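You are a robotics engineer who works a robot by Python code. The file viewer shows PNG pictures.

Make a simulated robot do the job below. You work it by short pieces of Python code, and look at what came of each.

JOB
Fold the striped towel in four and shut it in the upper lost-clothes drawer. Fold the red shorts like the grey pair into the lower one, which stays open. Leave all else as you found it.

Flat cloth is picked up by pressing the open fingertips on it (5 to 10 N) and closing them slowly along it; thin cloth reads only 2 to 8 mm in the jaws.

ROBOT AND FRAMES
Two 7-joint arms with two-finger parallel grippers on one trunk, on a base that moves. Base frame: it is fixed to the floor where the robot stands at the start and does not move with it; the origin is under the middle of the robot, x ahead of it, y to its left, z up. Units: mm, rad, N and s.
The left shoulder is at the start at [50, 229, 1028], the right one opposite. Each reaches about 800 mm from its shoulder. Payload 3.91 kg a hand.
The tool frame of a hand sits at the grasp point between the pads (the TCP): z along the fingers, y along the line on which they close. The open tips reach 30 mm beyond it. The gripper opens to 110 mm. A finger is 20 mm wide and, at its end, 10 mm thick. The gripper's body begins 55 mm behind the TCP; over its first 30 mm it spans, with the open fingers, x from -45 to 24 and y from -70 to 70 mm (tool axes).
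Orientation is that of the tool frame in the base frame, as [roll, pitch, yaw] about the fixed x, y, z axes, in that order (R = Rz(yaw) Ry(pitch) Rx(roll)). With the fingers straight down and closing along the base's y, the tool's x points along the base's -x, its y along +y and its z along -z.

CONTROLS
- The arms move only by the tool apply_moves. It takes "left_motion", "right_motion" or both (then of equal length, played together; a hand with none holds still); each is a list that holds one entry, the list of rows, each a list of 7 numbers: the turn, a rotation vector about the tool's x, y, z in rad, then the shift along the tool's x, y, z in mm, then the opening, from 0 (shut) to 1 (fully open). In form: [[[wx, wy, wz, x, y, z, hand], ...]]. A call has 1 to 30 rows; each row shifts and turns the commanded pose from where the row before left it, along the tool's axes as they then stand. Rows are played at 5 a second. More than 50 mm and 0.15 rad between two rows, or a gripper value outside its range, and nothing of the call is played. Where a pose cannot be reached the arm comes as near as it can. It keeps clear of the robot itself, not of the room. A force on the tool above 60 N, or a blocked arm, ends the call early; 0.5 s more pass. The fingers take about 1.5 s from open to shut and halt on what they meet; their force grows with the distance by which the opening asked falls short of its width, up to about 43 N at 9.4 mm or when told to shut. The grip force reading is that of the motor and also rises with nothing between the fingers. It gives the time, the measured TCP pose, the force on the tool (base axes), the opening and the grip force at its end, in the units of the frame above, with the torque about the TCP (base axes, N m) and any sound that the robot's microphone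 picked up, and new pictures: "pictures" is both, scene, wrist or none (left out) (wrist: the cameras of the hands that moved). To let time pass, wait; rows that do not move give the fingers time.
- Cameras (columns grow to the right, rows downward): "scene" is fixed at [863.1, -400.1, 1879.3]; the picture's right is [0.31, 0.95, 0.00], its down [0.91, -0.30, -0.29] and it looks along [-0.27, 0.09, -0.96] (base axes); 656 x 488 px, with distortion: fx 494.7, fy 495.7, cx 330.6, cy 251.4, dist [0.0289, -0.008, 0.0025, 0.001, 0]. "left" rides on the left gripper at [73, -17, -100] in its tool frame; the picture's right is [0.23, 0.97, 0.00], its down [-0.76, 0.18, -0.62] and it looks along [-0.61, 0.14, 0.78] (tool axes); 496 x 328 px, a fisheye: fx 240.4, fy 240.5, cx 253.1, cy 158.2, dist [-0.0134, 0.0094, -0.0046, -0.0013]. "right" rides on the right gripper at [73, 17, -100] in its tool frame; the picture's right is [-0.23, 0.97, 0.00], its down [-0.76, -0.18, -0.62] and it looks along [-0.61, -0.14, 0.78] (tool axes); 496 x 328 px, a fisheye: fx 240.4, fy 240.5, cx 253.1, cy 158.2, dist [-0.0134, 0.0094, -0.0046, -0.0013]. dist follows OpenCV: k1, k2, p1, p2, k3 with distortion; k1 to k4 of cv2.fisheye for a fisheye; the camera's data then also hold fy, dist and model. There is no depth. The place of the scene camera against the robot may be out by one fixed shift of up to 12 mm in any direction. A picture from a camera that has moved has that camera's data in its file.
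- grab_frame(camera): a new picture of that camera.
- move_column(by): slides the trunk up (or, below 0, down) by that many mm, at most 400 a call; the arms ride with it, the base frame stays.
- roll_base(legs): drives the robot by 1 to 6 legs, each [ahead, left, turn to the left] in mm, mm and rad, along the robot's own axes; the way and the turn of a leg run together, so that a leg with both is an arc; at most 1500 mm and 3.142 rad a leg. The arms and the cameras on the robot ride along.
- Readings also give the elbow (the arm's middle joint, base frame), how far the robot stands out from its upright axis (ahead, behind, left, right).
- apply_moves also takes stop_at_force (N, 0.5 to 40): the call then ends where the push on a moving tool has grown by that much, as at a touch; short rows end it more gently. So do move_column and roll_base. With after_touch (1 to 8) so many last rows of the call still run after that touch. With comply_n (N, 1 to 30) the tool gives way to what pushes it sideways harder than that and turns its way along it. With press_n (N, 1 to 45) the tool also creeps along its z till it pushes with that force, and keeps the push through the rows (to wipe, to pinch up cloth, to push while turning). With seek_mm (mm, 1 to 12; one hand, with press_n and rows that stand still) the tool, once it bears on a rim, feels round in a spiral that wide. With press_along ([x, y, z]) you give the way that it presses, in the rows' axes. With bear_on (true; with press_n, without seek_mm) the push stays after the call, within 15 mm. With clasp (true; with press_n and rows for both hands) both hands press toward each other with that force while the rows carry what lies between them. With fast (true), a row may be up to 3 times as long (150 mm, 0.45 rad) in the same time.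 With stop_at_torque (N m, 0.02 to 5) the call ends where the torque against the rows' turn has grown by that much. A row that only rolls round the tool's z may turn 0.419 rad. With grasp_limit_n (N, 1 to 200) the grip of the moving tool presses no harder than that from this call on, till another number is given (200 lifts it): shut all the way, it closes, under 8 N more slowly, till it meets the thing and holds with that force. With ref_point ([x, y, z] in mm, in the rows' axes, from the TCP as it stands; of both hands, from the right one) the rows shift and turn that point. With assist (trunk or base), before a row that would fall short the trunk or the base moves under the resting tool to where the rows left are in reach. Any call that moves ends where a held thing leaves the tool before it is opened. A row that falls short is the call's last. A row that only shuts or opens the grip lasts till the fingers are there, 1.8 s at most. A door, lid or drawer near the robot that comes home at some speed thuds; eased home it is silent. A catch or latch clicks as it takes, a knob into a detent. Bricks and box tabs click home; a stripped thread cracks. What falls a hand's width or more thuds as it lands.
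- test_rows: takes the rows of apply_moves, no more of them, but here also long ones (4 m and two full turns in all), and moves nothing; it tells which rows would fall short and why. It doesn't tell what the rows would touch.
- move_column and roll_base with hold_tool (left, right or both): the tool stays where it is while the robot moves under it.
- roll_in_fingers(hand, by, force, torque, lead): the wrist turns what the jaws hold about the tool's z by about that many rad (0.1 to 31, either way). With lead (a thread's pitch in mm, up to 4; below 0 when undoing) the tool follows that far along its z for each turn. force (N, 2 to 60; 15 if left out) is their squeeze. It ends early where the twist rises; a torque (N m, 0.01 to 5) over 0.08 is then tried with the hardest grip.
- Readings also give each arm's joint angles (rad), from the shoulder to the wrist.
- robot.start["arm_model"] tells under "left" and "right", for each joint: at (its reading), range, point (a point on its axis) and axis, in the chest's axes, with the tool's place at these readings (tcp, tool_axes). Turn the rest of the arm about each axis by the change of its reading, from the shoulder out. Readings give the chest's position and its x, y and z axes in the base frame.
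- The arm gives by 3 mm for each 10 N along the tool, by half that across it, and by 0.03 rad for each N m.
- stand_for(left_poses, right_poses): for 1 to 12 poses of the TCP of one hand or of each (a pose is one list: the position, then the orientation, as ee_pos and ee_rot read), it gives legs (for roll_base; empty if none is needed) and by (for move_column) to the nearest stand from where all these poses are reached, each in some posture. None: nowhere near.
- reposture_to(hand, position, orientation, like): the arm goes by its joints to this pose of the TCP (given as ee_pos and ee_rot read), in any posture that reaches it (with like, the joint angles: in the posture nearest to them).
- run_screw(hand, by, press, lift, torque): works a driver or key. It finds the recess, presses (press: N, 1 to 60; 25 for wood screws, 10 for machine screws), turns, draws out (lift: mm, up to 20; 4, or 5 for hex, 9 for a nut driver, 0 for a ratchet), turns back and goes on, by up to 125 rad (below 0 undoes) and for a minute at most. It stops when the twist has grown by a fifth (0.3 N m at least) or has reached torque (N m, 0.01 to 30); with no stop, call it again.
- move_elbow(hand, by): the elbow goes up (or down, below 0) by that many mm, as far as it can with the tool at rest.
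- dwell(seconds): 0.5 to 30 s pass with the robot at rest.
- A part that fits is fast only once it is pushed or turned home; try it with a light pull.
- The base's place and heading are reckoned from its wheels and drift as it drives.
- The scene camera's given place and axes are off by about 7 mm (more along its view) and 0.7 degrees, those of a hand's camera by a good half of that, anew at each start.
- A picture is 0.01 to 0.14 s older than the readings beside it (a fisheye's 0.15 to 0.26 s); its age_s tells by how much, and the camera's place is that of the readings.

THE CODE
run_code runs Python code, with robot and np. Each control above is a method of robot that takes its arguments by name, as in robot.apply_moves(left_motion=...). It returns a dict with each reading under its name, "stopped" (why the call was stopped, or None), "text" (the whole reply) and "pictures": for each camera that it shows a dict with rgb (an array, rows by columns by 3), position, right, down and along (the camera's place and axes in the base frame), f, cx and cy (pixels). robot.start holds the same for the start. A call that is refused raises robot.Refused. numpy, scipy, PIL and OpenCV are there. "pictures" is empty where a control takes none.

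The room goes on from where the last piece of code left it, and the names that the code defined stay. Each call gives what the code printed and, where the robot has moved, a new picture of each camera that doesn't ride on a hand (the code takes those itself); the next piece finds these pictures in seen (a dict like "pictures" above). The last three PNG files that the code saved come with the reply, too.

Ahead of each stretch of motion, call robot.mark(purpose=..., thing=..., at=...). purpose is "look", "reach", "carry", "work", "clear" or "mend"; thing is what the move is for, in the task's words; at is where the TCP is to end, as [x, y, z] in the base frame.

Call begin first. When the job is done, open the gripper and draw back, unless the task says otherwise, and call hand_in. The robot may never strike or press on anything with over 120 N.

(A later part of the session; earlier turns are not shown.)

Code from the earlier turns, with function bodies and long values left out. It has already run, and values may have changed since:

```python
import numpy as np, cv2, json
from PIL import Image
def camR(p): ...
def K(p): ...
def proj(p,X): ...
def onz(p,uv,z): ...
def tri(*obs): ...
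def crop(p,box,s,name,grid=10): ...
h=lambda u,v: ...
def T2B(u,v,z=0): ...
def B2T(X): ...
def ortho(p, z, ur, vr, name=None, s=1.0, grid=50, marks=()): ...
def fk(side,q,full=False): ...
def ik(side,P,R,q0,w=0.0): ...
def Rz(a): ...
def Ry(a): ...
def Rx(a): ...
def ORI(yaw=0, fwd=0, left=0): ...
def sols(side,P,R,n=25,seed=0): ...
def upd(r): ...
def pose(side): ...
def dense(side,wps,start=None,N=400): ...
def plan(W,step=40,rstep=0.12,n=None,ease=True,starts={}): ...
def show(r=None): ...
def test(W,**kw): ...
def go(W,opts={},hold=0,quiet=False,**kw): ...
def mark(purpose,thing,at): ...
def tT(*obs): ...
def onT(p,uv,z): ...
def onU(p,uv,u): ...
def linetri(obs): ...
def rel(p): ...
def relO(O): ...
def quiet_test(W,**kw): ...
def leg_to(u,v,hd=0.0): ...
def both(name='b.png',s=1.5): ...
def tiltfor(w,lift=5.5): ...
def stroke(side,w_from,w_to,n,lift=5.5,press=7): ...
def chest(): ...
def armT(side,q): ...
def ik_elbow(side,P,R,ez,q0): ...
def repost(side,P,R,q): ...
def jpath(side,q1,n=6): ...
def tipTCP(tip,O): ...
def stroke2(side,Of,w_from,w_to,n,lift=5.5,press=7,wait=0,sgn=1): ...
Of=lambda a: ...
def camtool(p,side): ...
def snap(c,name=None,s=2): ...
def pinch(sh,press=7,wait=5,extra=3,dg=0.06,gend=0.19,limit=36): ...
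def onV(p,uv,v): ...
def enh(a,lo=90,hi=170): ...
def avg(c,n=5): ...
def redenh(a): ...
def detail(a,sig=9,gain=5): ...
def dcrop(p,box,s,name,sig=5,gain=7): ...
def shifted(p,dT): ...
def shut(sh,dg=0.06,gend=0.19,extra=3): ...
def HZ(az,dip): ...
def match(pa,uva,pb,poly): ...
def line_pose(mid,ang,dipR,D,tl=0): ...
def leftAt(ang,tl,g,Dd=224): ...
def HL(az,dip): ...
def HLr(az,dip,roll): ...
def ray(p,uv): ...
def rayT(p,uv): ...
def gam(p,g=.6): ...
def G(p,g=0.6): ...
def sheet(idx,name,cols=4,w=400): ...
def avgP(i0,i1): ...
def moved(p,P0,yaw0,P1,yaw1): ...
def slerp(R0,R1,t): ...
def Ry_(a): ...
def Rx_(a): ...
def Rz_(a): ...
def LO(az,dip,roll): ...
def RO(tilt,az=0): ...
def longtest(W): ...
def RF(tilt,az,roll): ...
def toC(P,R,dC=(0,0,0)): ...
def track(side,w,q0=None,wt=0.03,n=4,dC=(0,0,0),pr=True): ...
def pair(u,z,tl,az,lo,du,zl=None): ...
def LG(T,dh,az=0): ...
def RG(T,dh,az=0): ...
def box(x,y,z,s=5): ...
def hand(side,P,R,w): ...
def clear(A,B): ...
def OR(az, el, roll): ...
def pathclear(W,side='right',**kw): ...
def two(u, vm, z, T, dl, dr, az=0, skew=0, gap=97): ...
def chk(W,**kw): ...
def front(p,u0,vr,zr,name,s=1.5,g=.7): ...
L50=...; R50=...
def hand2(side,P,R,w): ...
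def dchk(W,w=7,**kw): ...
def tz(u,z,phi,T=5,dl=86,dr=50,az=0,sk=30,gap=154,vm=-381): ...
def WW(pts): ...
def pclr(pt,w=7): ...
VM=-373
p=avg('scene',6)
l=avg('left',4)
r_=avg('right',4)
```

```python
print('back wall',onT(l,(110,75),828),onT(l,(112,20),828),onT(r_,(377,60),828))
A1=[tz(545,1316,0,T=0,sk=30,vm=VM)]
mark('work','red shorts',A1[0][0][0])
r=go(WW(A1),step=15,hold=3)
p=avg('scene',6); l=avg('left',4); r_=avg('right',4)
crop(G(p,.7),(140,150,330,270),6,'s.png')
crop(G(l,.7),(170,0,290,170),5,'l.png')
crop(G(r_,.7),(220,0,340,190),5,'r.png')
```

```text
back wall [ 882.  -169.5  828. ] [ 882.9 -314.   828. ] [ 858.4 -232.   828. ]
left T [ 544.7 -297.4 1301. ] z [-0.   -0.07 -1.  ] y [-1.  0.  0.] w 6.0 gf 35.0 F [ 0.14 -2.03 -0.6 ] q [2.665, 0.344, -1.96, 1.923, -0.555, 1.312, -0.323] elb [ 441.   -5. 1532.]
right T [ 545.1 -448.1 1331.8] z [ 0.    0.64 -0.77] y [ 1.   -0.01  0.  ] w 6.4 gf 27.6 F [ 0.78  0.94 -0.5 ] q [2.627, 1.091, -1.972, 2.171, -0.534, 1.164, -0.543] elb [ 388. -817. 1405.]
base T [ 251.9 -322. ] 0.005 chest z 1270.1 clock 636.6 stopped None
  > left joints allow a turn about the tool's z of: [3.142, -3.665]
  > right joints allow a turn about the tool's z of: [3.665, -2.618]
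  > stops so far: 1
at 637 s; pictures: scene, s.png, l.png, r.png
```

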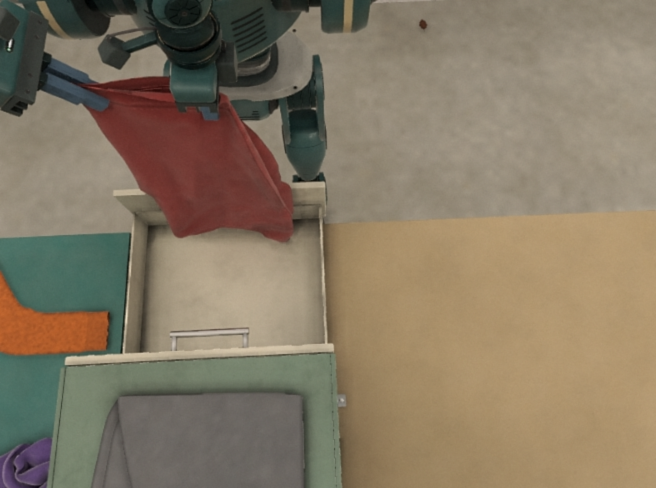

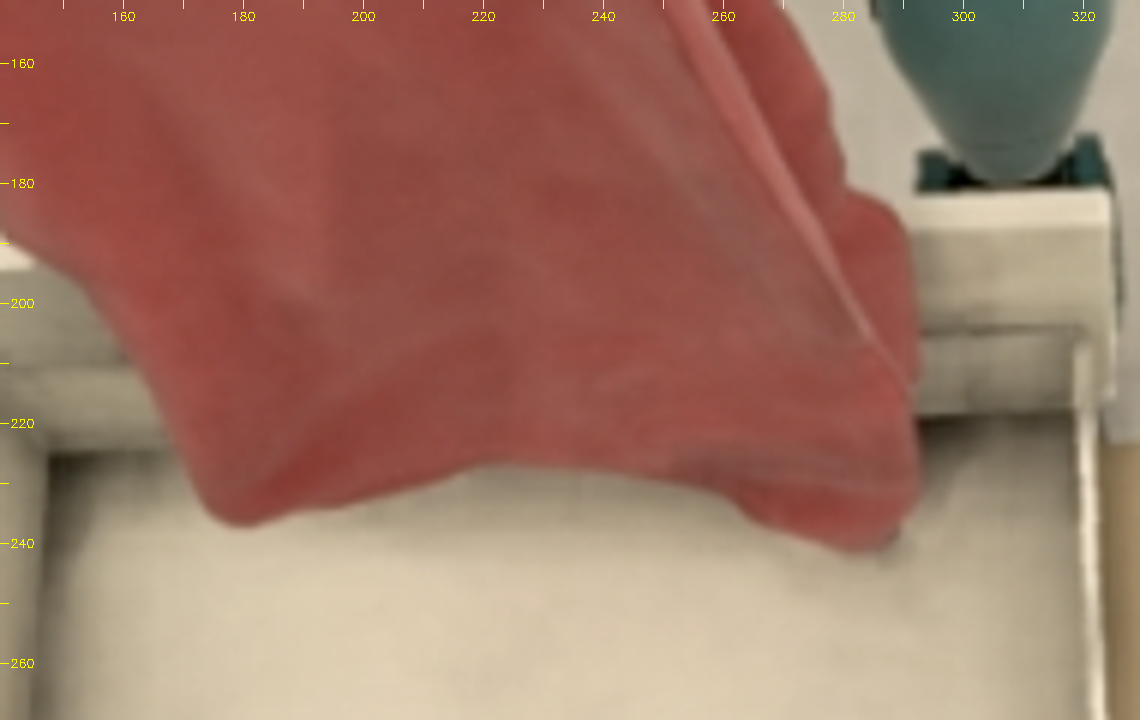

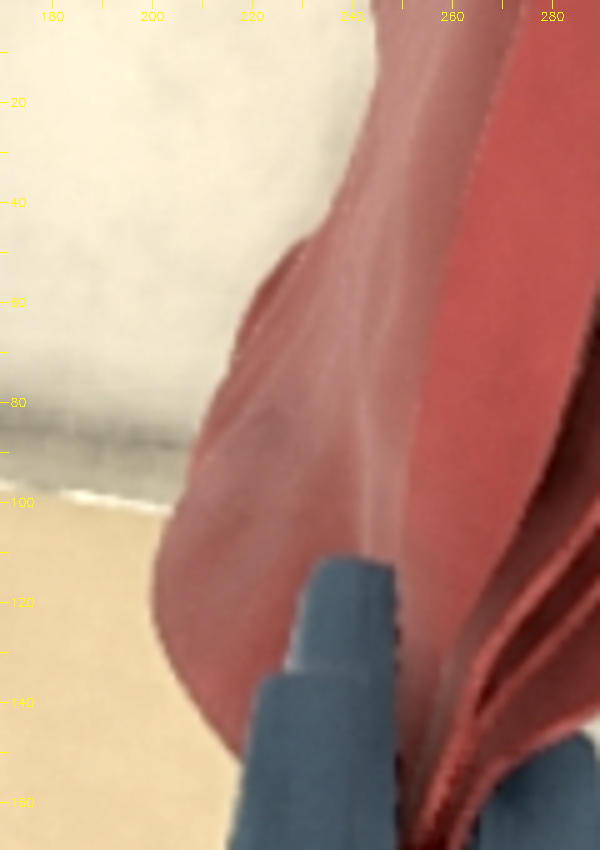

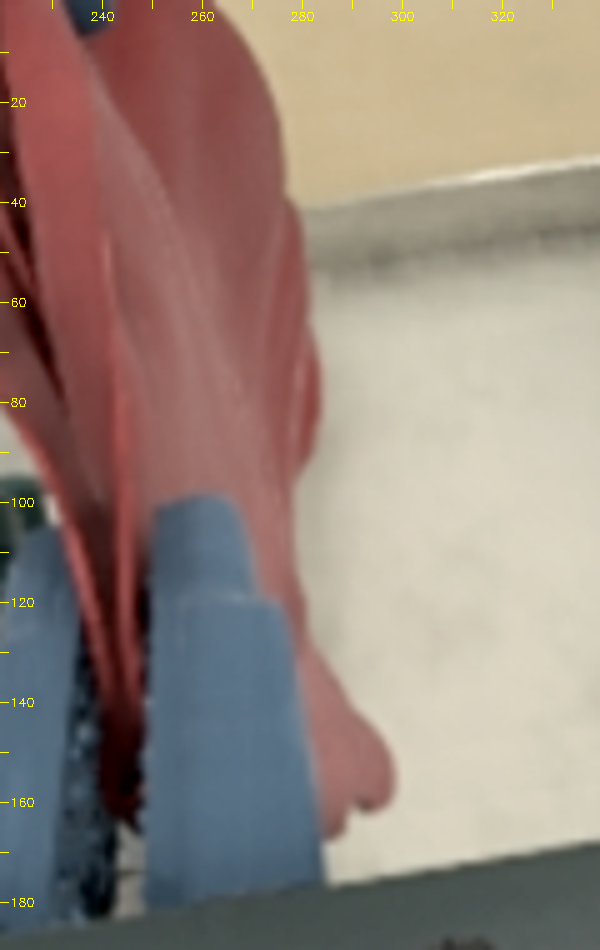

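```python
B1=[tz(587,1288,-3,2,sk=30,vm=VM),tz(628,1257,-7,5,sk=30,vm=VM),tz(677,1203,-10,11,sk=30,vm=VM),tz(723,1141,-8,20,sk=30,vm=VM),tz(762,1078,2,30,sk=29,vm=VM)]
W=WW(B1)
print(quiet_test(W,step=28), dchk(W,step=28), chk(W,step=28))
mark('work','red shorts',B1[-1][0][0])
r=go(W,step=28,hold=2)
p=avg('scene',6); l=avg('left',4); r_=avg('right',4)
crop(G(p,.7),(100,170,340,370),5,'s.png')
both('b.png')
```

```text
(15, 'every row is in reach') [(('left', 'handle'), (21.6, 'f-', [763.0, -297.0, 1064.0])), (('right', 'handle'), (48.7, 'f+', [761.0, -449.0, 1092.0])), (('right', 'upper'), (49.8, 'body', [761.0, -449.0, 1092.0]))] (np.float64(368.8), np.float64(51.3), array([153.8, 154. ]))
left T [ 762.6 -298.3 1063.3] z [ 0.5  -0.07 -0.86] y [-0.87  0.   -0.5 ] w 6.0 gf 34.4 F [ 0.22 -1.18 -0.8 ] q [2.068, 0.145, -2.306, 1.766, -1.794, 0.784, 0.141] elb [ 576.  -61. 1406.]
right T [ 761.9 -448.5 1092.5] z [ 0.38  0.65 -0.66] y [ 0.87 -0.    0.5 ] w 6.5 gf 28.0 F [0.91 0.45 0.5 ] q [1.951, 0.869, -2.236, 1.881, -1.129, 0.321, -1.107] elb [ 505. -776. 1338.]
base T [ 251.9 -322. ] 0.005 chest z 1270.7 clock 640.7 stopped None
  > left joints allow a turn about the tool's z of: [3.142, -3.665]
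  > right joints allow a turn about the tool's z of: [4.887, -1.92]
  > stops so far: 1
at 641 s; pictures: scene, s.png, b.png
```

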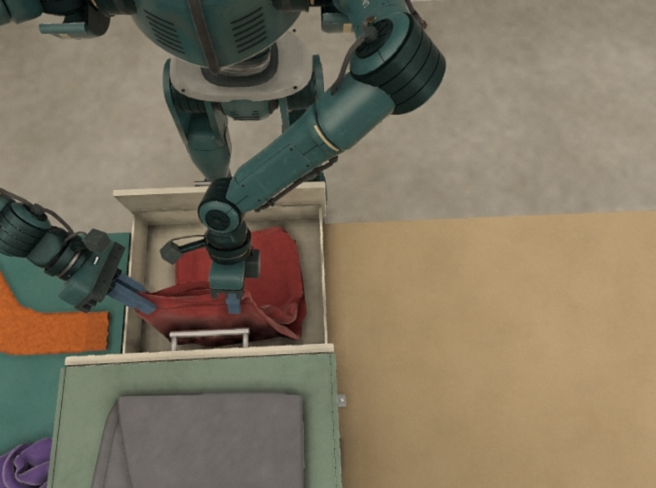

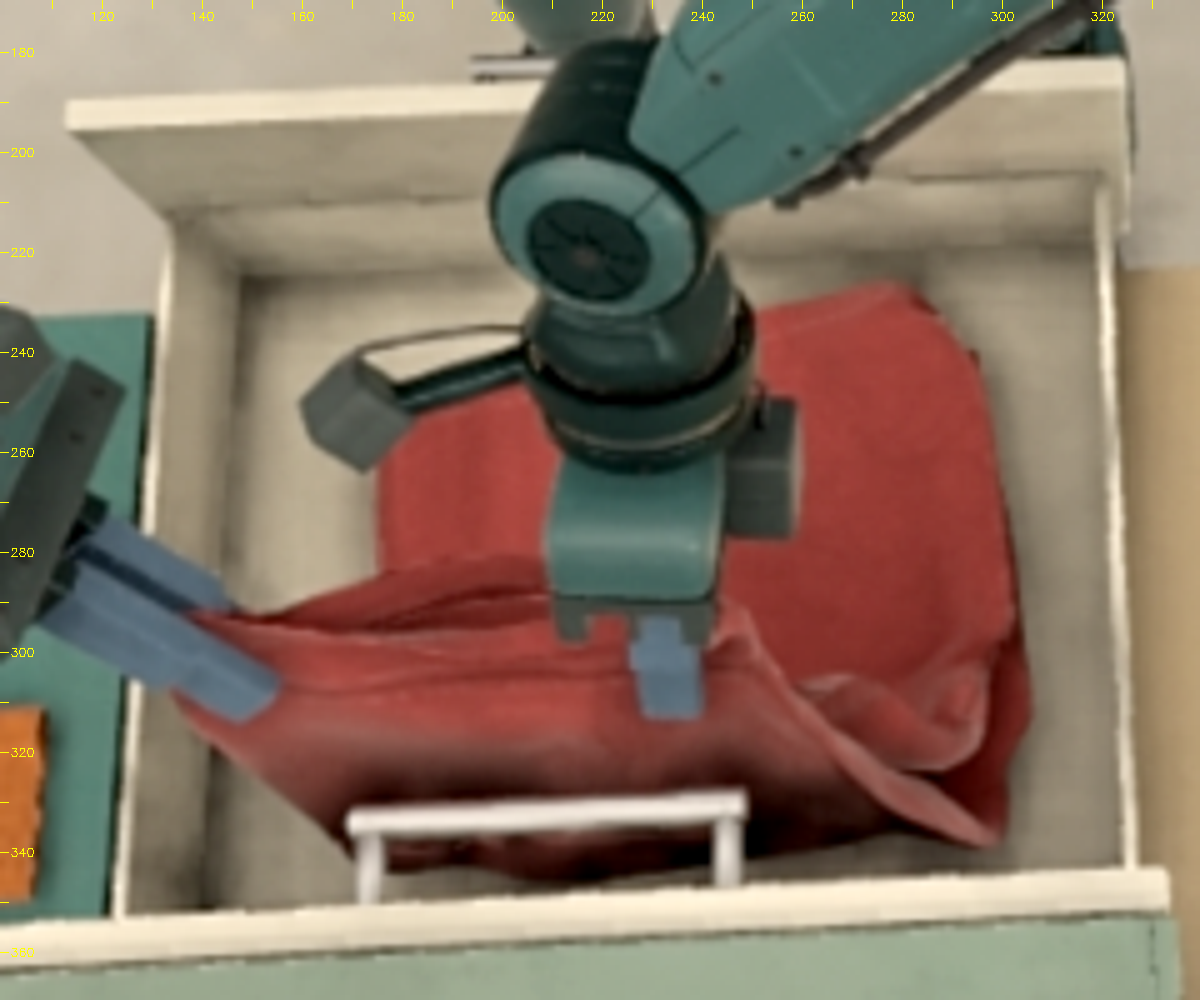

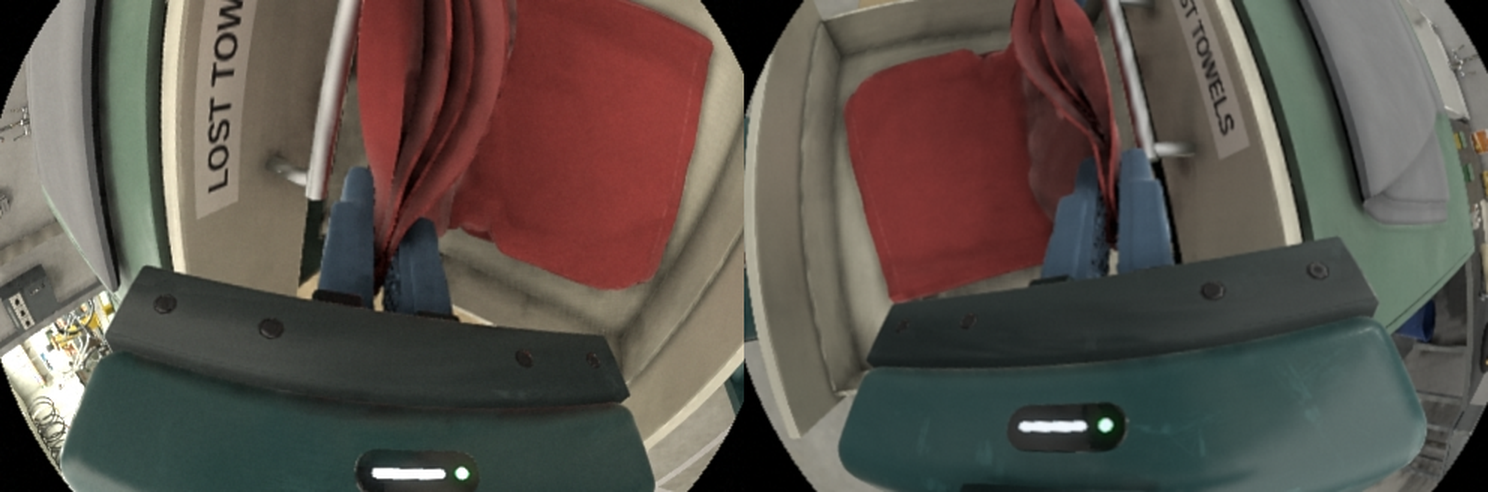

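```python
a=[ortho(G(q,.7),838,(520,880),(-570,-130),s=1.25) for q in (p,l,r_)]
Image.fromarray(np.hstack(a)).save('o.png')
crop(G(p,.6),(245,215,325,350),8,'s.png')
crop(G(l,.7),(280,100,470,220),6,'l.png')
```

```text
at 641 s; pictures: o.png, s.png, l.png
```

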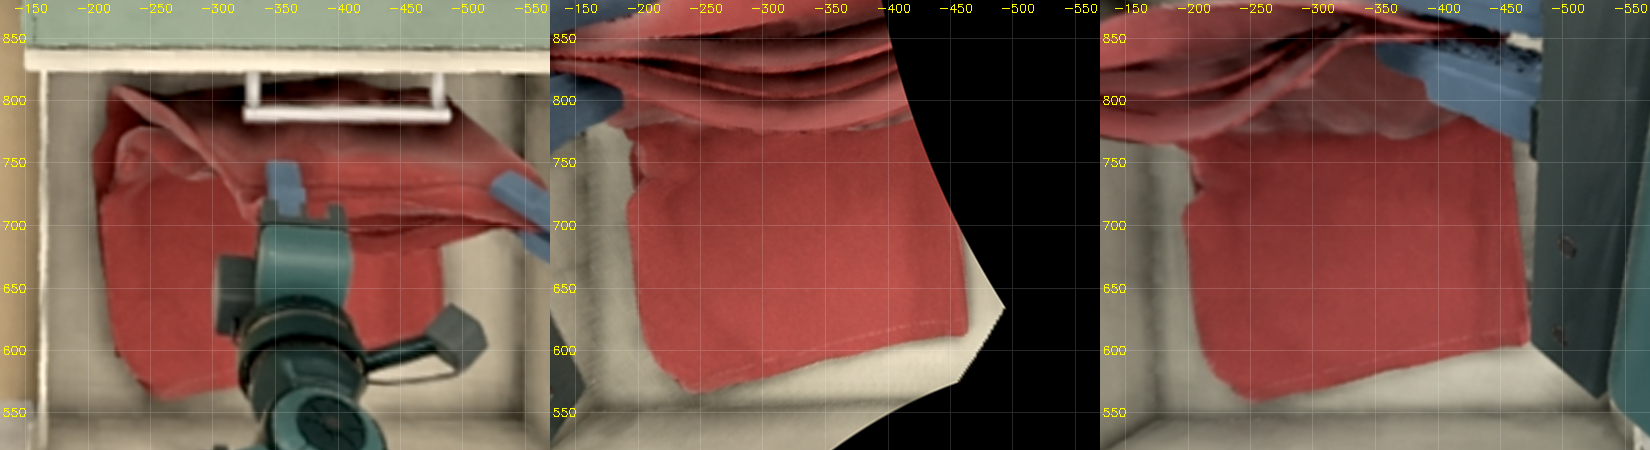

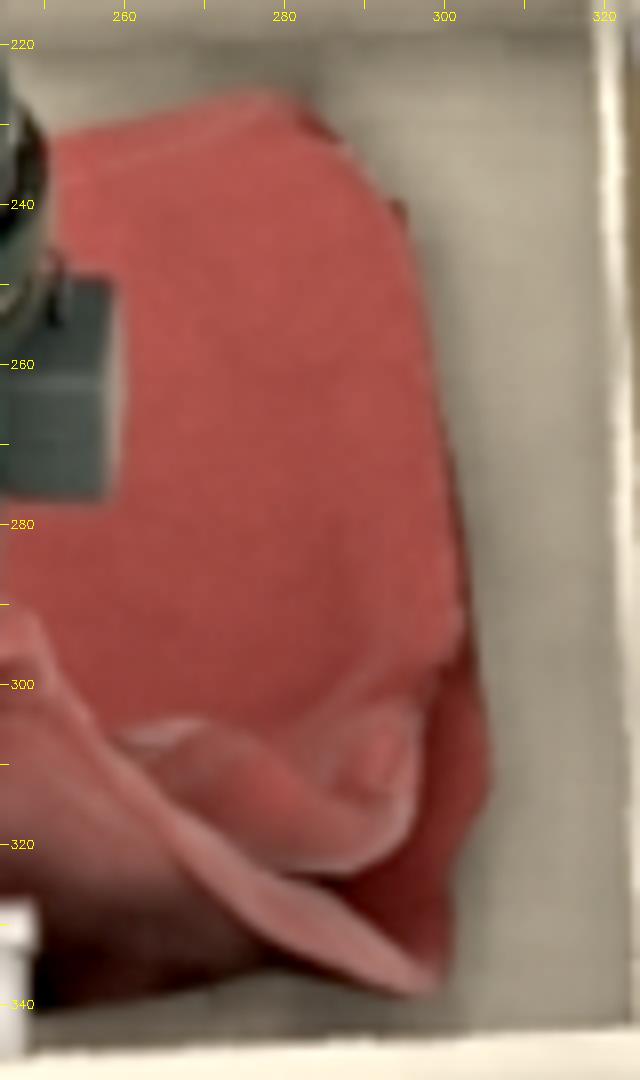

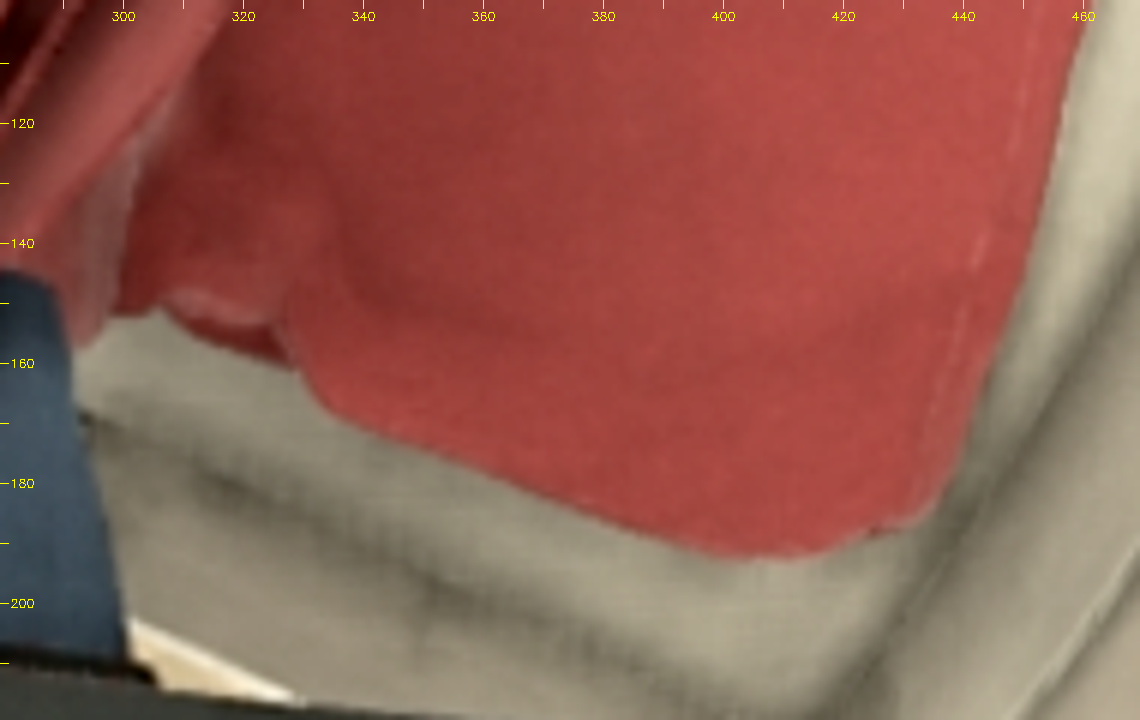

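```python
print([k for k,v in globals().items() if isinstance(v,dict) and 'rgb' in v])
import os
print(sorted(os.listdir('.'))[:80])
ortho(G(p,.8),1135,(840,1200),(-570,-130),'o.png',s=2)
```

```text
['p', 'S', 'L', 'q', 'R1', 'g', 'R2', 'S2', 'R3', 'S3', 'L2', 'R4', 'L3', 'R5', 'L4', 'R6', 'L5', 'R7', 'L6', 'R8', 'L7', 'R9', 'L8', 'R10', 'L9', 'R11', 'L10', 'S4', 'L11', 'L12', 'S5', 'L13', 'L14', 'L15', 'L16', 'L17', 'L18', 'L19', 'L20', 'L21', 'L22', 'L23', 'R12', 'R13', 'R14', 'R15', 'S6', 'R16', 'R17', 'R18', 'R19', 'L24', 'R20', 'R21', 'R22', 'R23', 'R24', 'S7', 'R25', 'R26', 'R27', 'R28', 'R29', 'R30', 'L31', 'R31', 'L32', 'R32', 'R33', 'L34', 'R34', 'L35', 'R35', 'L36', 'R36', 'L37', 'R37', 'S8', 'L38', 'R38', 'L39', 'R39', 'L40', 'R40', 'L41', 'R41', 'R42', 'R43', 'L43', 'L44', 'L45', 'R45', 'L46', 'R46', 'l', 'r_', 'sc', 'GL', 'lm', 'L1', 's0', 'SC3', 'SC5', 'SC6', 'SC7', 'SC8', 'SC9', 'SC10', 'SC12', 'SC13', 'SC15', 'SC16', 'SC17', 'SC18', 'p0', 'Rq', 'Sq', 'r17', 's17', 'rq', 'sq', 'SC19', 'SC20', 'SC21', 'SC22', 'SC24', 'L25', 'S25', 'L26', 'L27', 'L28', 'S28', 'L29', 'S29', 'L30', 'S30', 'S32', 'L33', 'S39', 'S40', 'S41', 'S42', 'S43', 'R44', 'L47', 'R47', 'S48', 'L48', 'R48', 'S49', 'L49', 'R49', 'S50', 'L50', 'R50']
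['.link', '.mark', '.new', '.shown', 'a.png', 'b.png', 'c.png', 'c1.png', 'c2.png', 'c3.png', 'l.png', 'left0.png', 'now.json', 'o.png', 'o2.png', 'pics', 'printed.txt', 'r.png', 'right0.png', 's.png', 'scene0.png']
at 641 s; pictures: o.png
```

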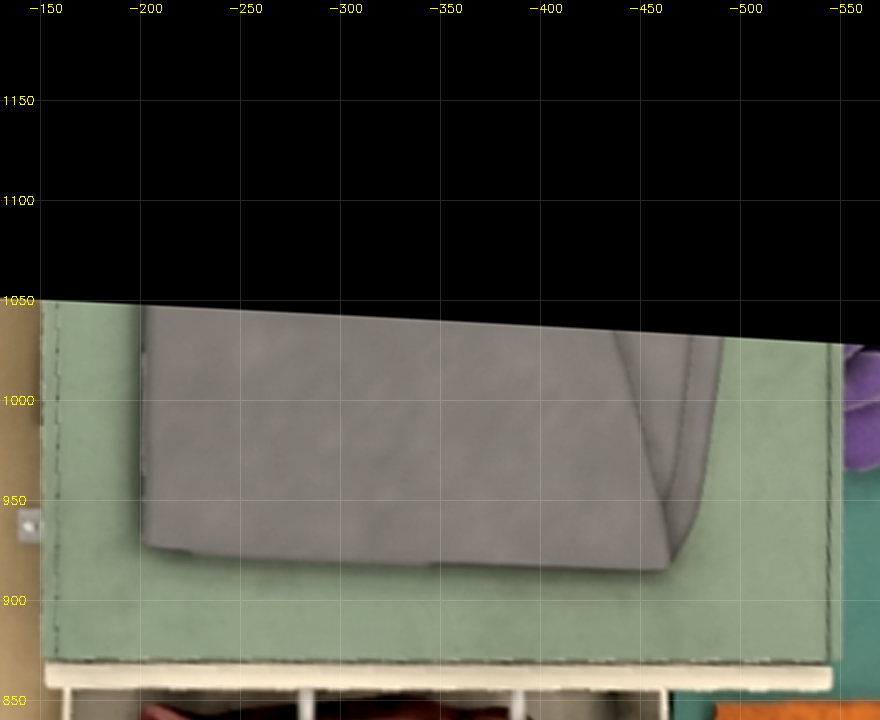

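```python
a=[ortho(G(q,.8),1135,(840,1200),(-570,-130),s=1.7) for q in (L50,R50)]
Image.fromarray(np.hstack(a)).save('o.png')
```

```text
at 641 s; pictures: o.png
```

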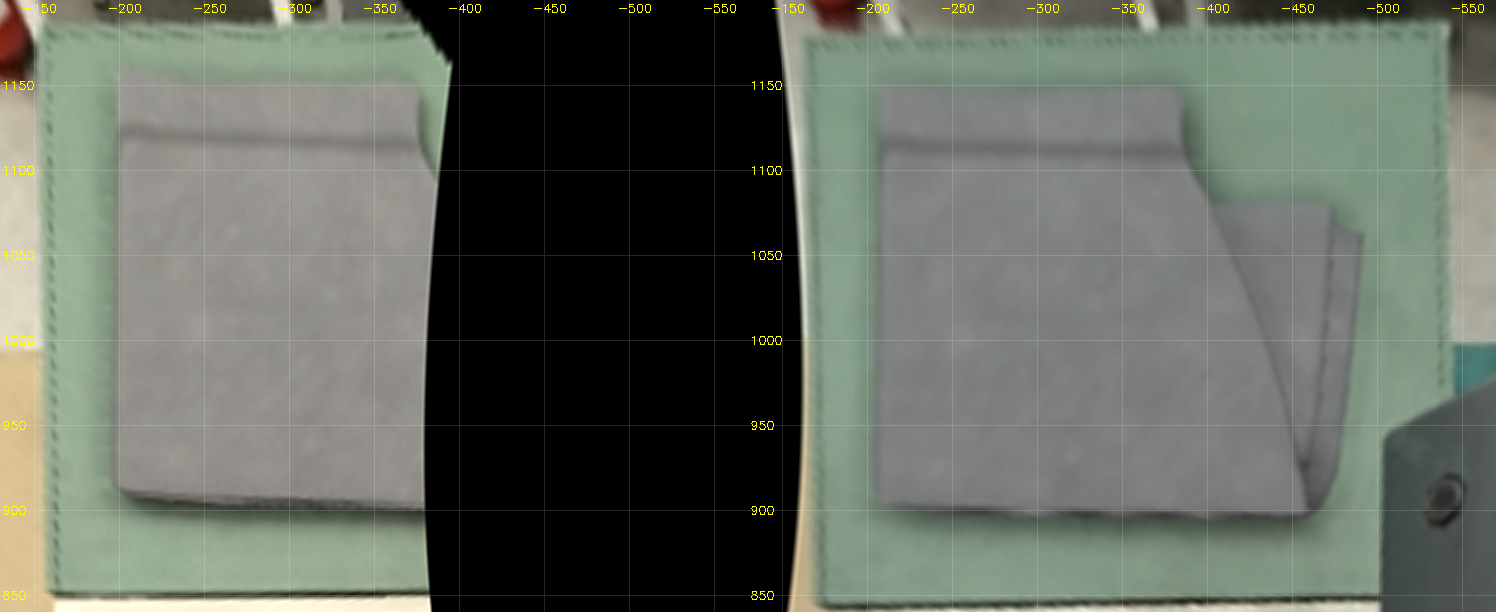

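```python
s0_=robot.start['pictures']['scene']
ortho(G(s0_,.8),803,(500,1150),(-160,700),'o.png',s=1.3)
```

```text
at 641 s; pictures: o.png
```

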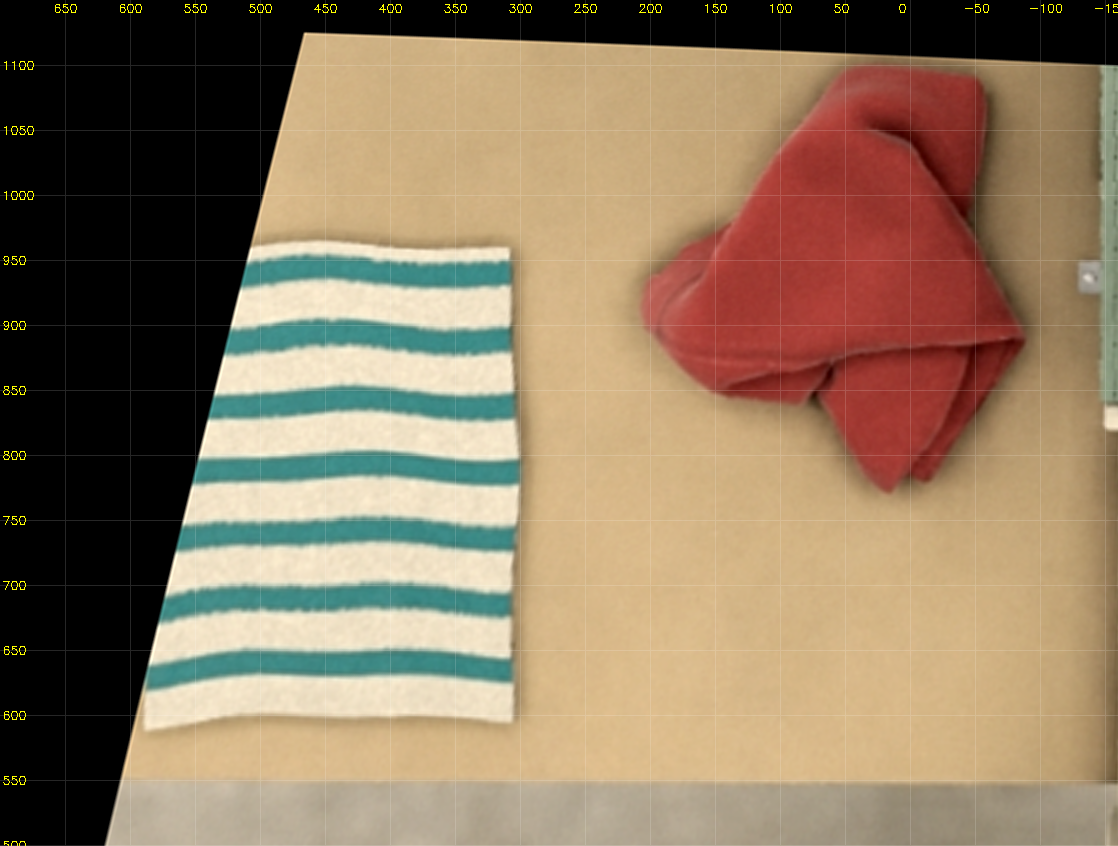

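```python
C1=[tz(742,1036,20,32,85,52,0,24,vm=-381),tz(682,972,45,26,82,57,0,17,vm=-390),tz(644,917,68,10,79,64,0,11,vm=-392),tz(626,890,80,-2,77,68,0,8,vm=-392)]
for pt in C1: print(np.round(pt[0][0]),np.round(pt[1][0]),pclr(pt))
W=WW(C1)
print(quiet_test(W,step=25,rstep=.08), dchk(W,step=25,rstep=.08), chk(W,step=25,rstep=.08))
for a,w_ in [((622,888,82,-8,76,68,0,8),14),((612,890,85,-18,76,68,0,8),18),((606,900,85,-26,76,66,0,8),18),((604,930,85,-28,76,62,0,8),18)]:
    pt=tz(*a,vm=-392); print(a,pclr(pt,w_))
```

```text
[ 746. -305. 1025.] [ 738. -457. 1047.] ([(('left', 'handle'), (37.6, 'f-')), (('right', 'handle'), (53.9, 'f+')), (('right', 'upper'), (61.0, 'body'))], np.float64(48.6), {'left': array([991.]), 'right': array([1015.])})
[ 688. -313.  966.] [ 676. -467.  978.] ([(('right', 'rwall'), (62.0, 'body')), (('right', 'panel'), (66.0, 'body')), (('left', 'panel'), (71.6, 'body'))], np.float64(42.9), {'left': array([932.]), 'right': array([945.])})
[ 649. -315.  915.] [ 639. -469.  919.] ([(('right', 'panel'), (28.9, 'body')), (('right', 'rwall'), (31.7, 'body')), (('right', 'fwall'), (38.1, 'body'))], np.float64(32.2), {'left': array([882.]), 'right': array([886.])})
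[ 630. -315.  889.] [ 622. -469.  891.] ([(('right', 'rwall'), (19.1, 'body')), (('right', 'panel'), (23.3, 'body')), (('right', 'fwall'), (24.5, 'body'))], np.float64(26.1), {'left': array([857.]), 'right': array([859.])})
(15, 'every row is in reach') [(('right', 'rwall'), (19.1, 'body', [622.0, -469.0, 891.0])), (('left', 'handle'), (21.4, 'f-', [763.0, -298.0, 1063.0])), (('right', 'panel'), (23.3, 'body', [622.0, -469.0, 891.0])), (('right', 'fwall'), (24.5, 'body', [622.0, -469.0, 891.0]))] (np.float64(289.4), np.float64(26.1), array([153.1, 154.1]))
(622, 888, 82, -8, 76, 68, 0, 8) ([(('right', 'rwall'), (11.1, 'body')), (('right', 'panel'), (23.5, 'body')), (('right', 'fwall'), (29.1, 'body'))], np.float64(27.5), {'left': array([854.]), 'right': array([855.])})
(612, 890, 85, -18, 76, 68, 0, 8) ([(('right', 'rwall'), (6.1, 'body')), (('right', 'panel'), (22.1, 'body')), (('left', 'panel'), (32.5, 'body'))], np.float64(27.0), {'left': array([854.]), 'right': array([854.])})
(606, 900, 85, -26, 76, 66, 0, 8) ([(('right', 'rwall'), (3.6, 'body')), (('right', 'panel'), (23.2, 'body')), (('right', 'fwall'), (28.1, 'f-'))], np.float64(31.1), {'left': array([863.]), 'right': array([864.])})
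(604, 930, 85, -28, 76, 62, 0, 8) ([(('right', 'rwall'), (17.3, 'body')), (('right', 'fwall'), (26.5, 'f-')), (('right', 'panel'), (29.5, 'body'))], np.float64(39.8), {'left': array([893.]), 'right': array([894.])})
at 641 s; pictures: scene
```

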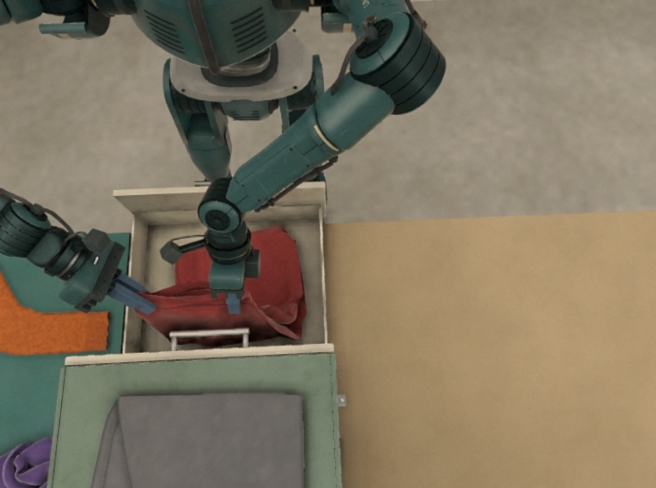

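```python
C1=[tz(742,1036,20,32,85,52,0,24,vm=-380),tz(684,972,45,26,82,57,0,17,vm=-386),tz(648,920,68,11,79,63,0,11,vm=-387)]
W=WW(C1)
mark('work','red shorts',C1[-1][0][0])
r=go(W,step=25,rstep=.08,hold=2)
p=avg('scene',6); l=avg('left',4); r_=avg('right',4)
crop(G(p,.7),(100,170,340,370),5,'s.png')
both('b.png')
```

```text
left T [ 652.9 -311.8  918.1] z [ 0.19 -0.2  -0.96] y [-0.98 -0.   -0.19] w 6.0 gf 34.4 F [ 0.3  -4.17 -1.7 ] q [1.649, 0.234, -2.232, 1.831, -1.96, 0.754, 0.206] elb [ 604.  -34. 1282.]
right T [ 643.6 -464.4  923.4] z [ 0.17  0.45 -0.88] y [ 0.98 -0.    0.19] w 6.4 gf 27.8 F [0.64 2.97 2.  ] q [1.522, 0.906, -2.155, 2.023, -1.927, 0.529, -0.375] elb [ 507. -782. 1249.]
base T [ 251.9 -322. ] 0.005 chest z 1269.9 clock 643.9 stopped None
  > left joints allow a turn about the tool's z of: [3.316, -3.84]
  > right joints allow a turn about the tool's z of: [3.491, -2.967]
  > stops so far: 1
at 644 s; pictures: scene, s.png, b.png
```

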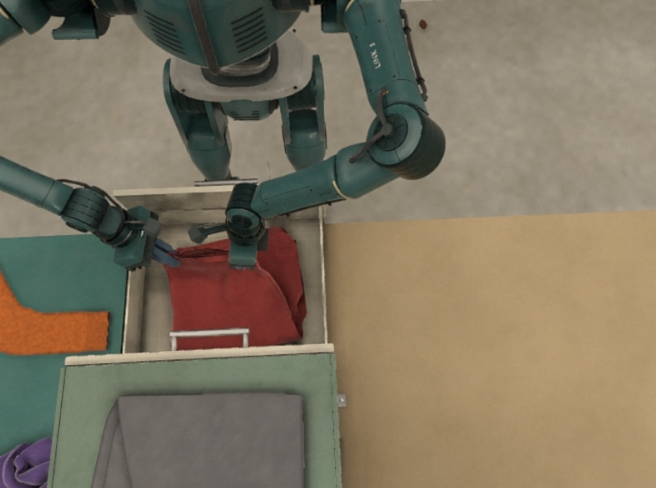

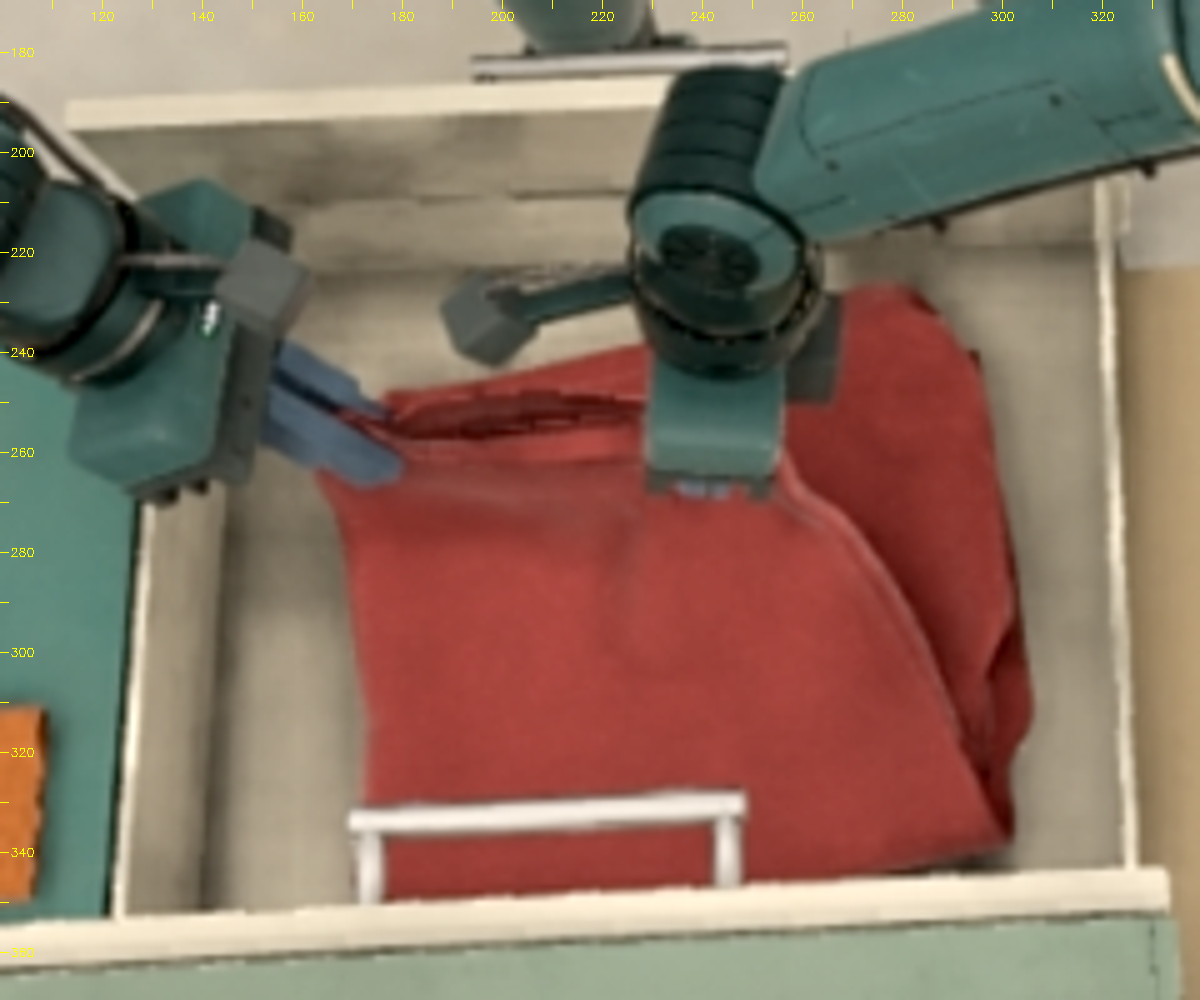

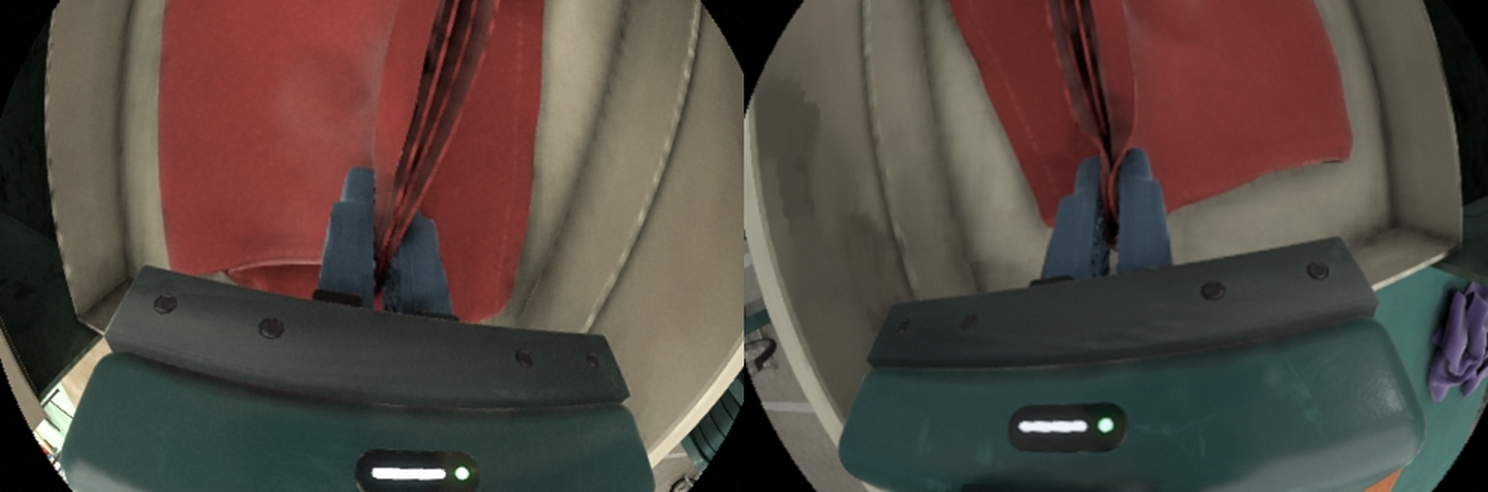

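```python
def op(pt,g): return tuple((a[0],a[1],g) for a in pt)
F1=[tz(624,889,80,-4,77,68,0,8,vm=-386)]
F2=[op(tz(613,893,85,-15,76,67,0,8,vm=-385),.2),op(tz(607,906,85,-25,76,65,0,8,vm=-385),.2),op(tz(612,950,85,-22,78,61,0,8,vm=-385),.2),op(tz(635,1030,85,-5,82,58,0,8,vm=-385),.2)]
for pt in F1+F2: print(np.round(pt[0][0]),np.round(pt[1][0]),pclr(pt,22))
print(longtest(WW(F1+F2)))
a=[ortho(G(q,.7),848,(520,880),(-570,-130),s=1.25) for q in (p,l,r_)]
Image.fromarray(np.hstack(a)).save('o.png')
```

```text
[ 628. -309.  888.] [ 620. -463.  890.] ([(('right', 'rwall'), (19.7, 'body')), (('right', 'panel'), (22.7, 'body')), (('right', 'fwall'), (25.5, 'body'))], np.float64(26.1), {'left': array([855.]), 'right': array([857.])})
[ 617. -308.  893.] [ 609. -462.  893.] ([(('right', 'rwall'), (14.0, 'body')), (('right', 'panel'), (20.1, 'body')), (('left', 'panel'), (30.4, 'body'))], np.float64(29.3), {'left': array([857.]), 'right': array([857.])})
[ 611. -308.  906.] [ 603. -462.  906.] ([(('right', 'rwall'), (11.7, 'body')), (('right', 'panel'), (22.7, 'body')), (('right', 'fwall'), (27.8, 'f-'))], np.float64(33.3), {'left': array([868.]), 'right': array([869.])})
[ 616. -308.  950.] [ 608. -462.  950.] ([(('right', 'panel'), (41.0, 'body')), (('right', 'fwall'), (41.8, 'f-')), (('right', 'rwall'), (44.9, 'body'))], np.float64(39.1), {'left': array([913.]), 'right': array([914.])})
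[ 639. -308. 1030.] [ 631. -462. 1030.] ([], np.float64(39.2), {'left': array([997.]), 'right': array([998.])})
every row is in reach
at 644 s; pictures: scene, o.png
```

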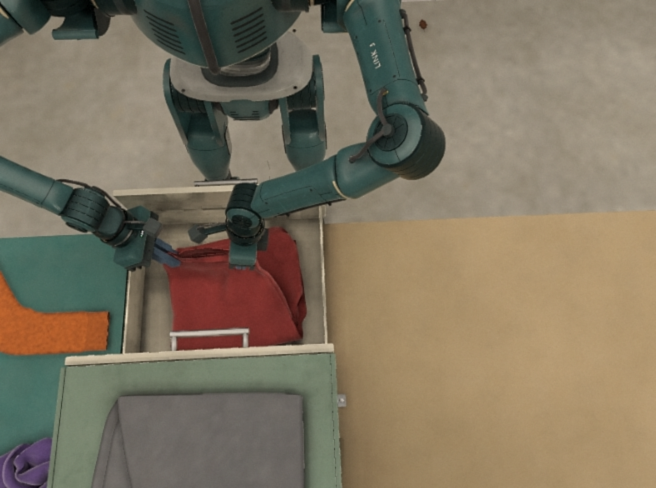

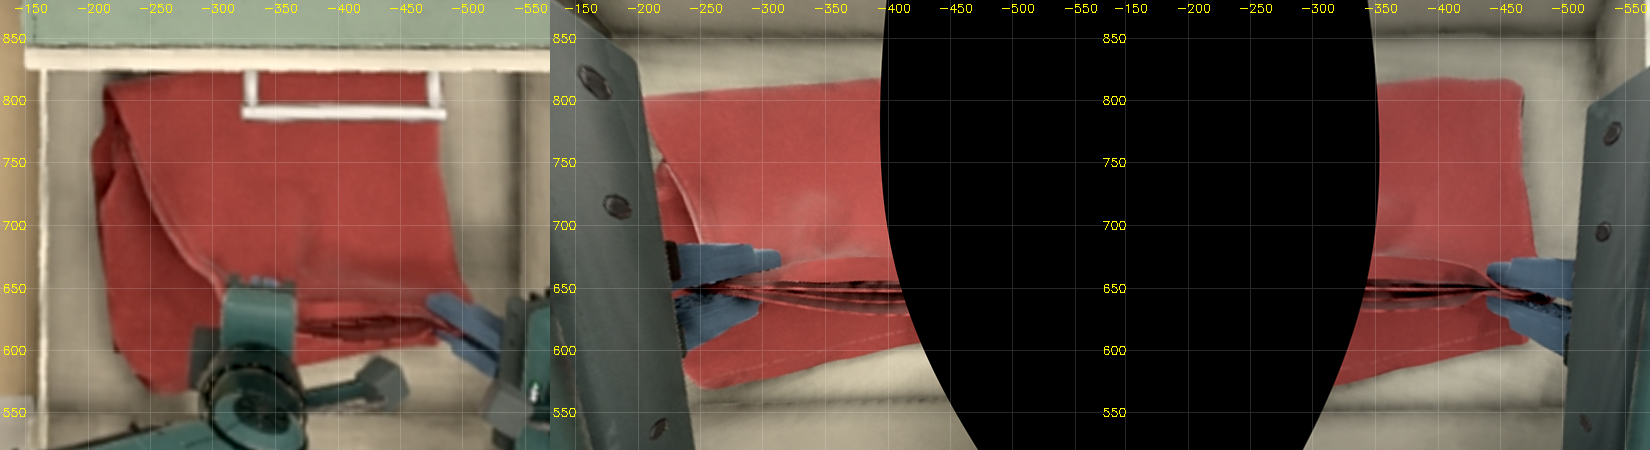

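```python
F1=[tz(628,889,80,-8,77,68,0,6,vm=-386)]
print(pclr(F1[0],22))
mark('work','red shorts',F1[-1][0][0])
r=go(WW(F1),opts=dict(stop_at_force=12),step=20,rstep=.08)
both('b.png')
p=avg('scene',4); crop(G(p,.7),(100,170,340,370),5,'s.png')
```

```text
([(('right', 'rwall'), (16.2, 'body')), (('right', 'panel'), (30.5, 'body')), (('right', 'fwall'), (33.1, 'body'))], np.float64(25.9), {'left': array([854.]), 'right': array([855.])})
left T [ 631.4 -309.4  888. ] z [-0.14 -0.22 -0.97] y [-0.99 -0.    0.14] w 6.0 gf 34.6 F [-0.04 -6.33 -2.4 ] q [1.536, 0.258, -2.176, 1.648, -1.426, 0.771, -0.284] elb [ 602.  -27. 1245.]
right T [ 624.2 -461.4  890.3] z [-0.13  0.38 -0.91] y [ 0.99  0.   -0.14] w 6.2 gf 27.1 F [0.93 4.6  2.9 ] q [1.475, 0.775, -2.136, 1.838, -1.419, 0.714, -0.661] elb [ 534. -754. 1234.]
base T [ 251.9 -322. ] 0.005 chest z 1267.0 clock 646.0 stopped None
  > left joints allow a turn about the tool's z of: [2.618, -3.491]
  > right joints allow a turn about the tool's z of: [3.84, -2.269]
  > stops so far: 1
at 646 s; pictures: scene, b.png, s.png
```

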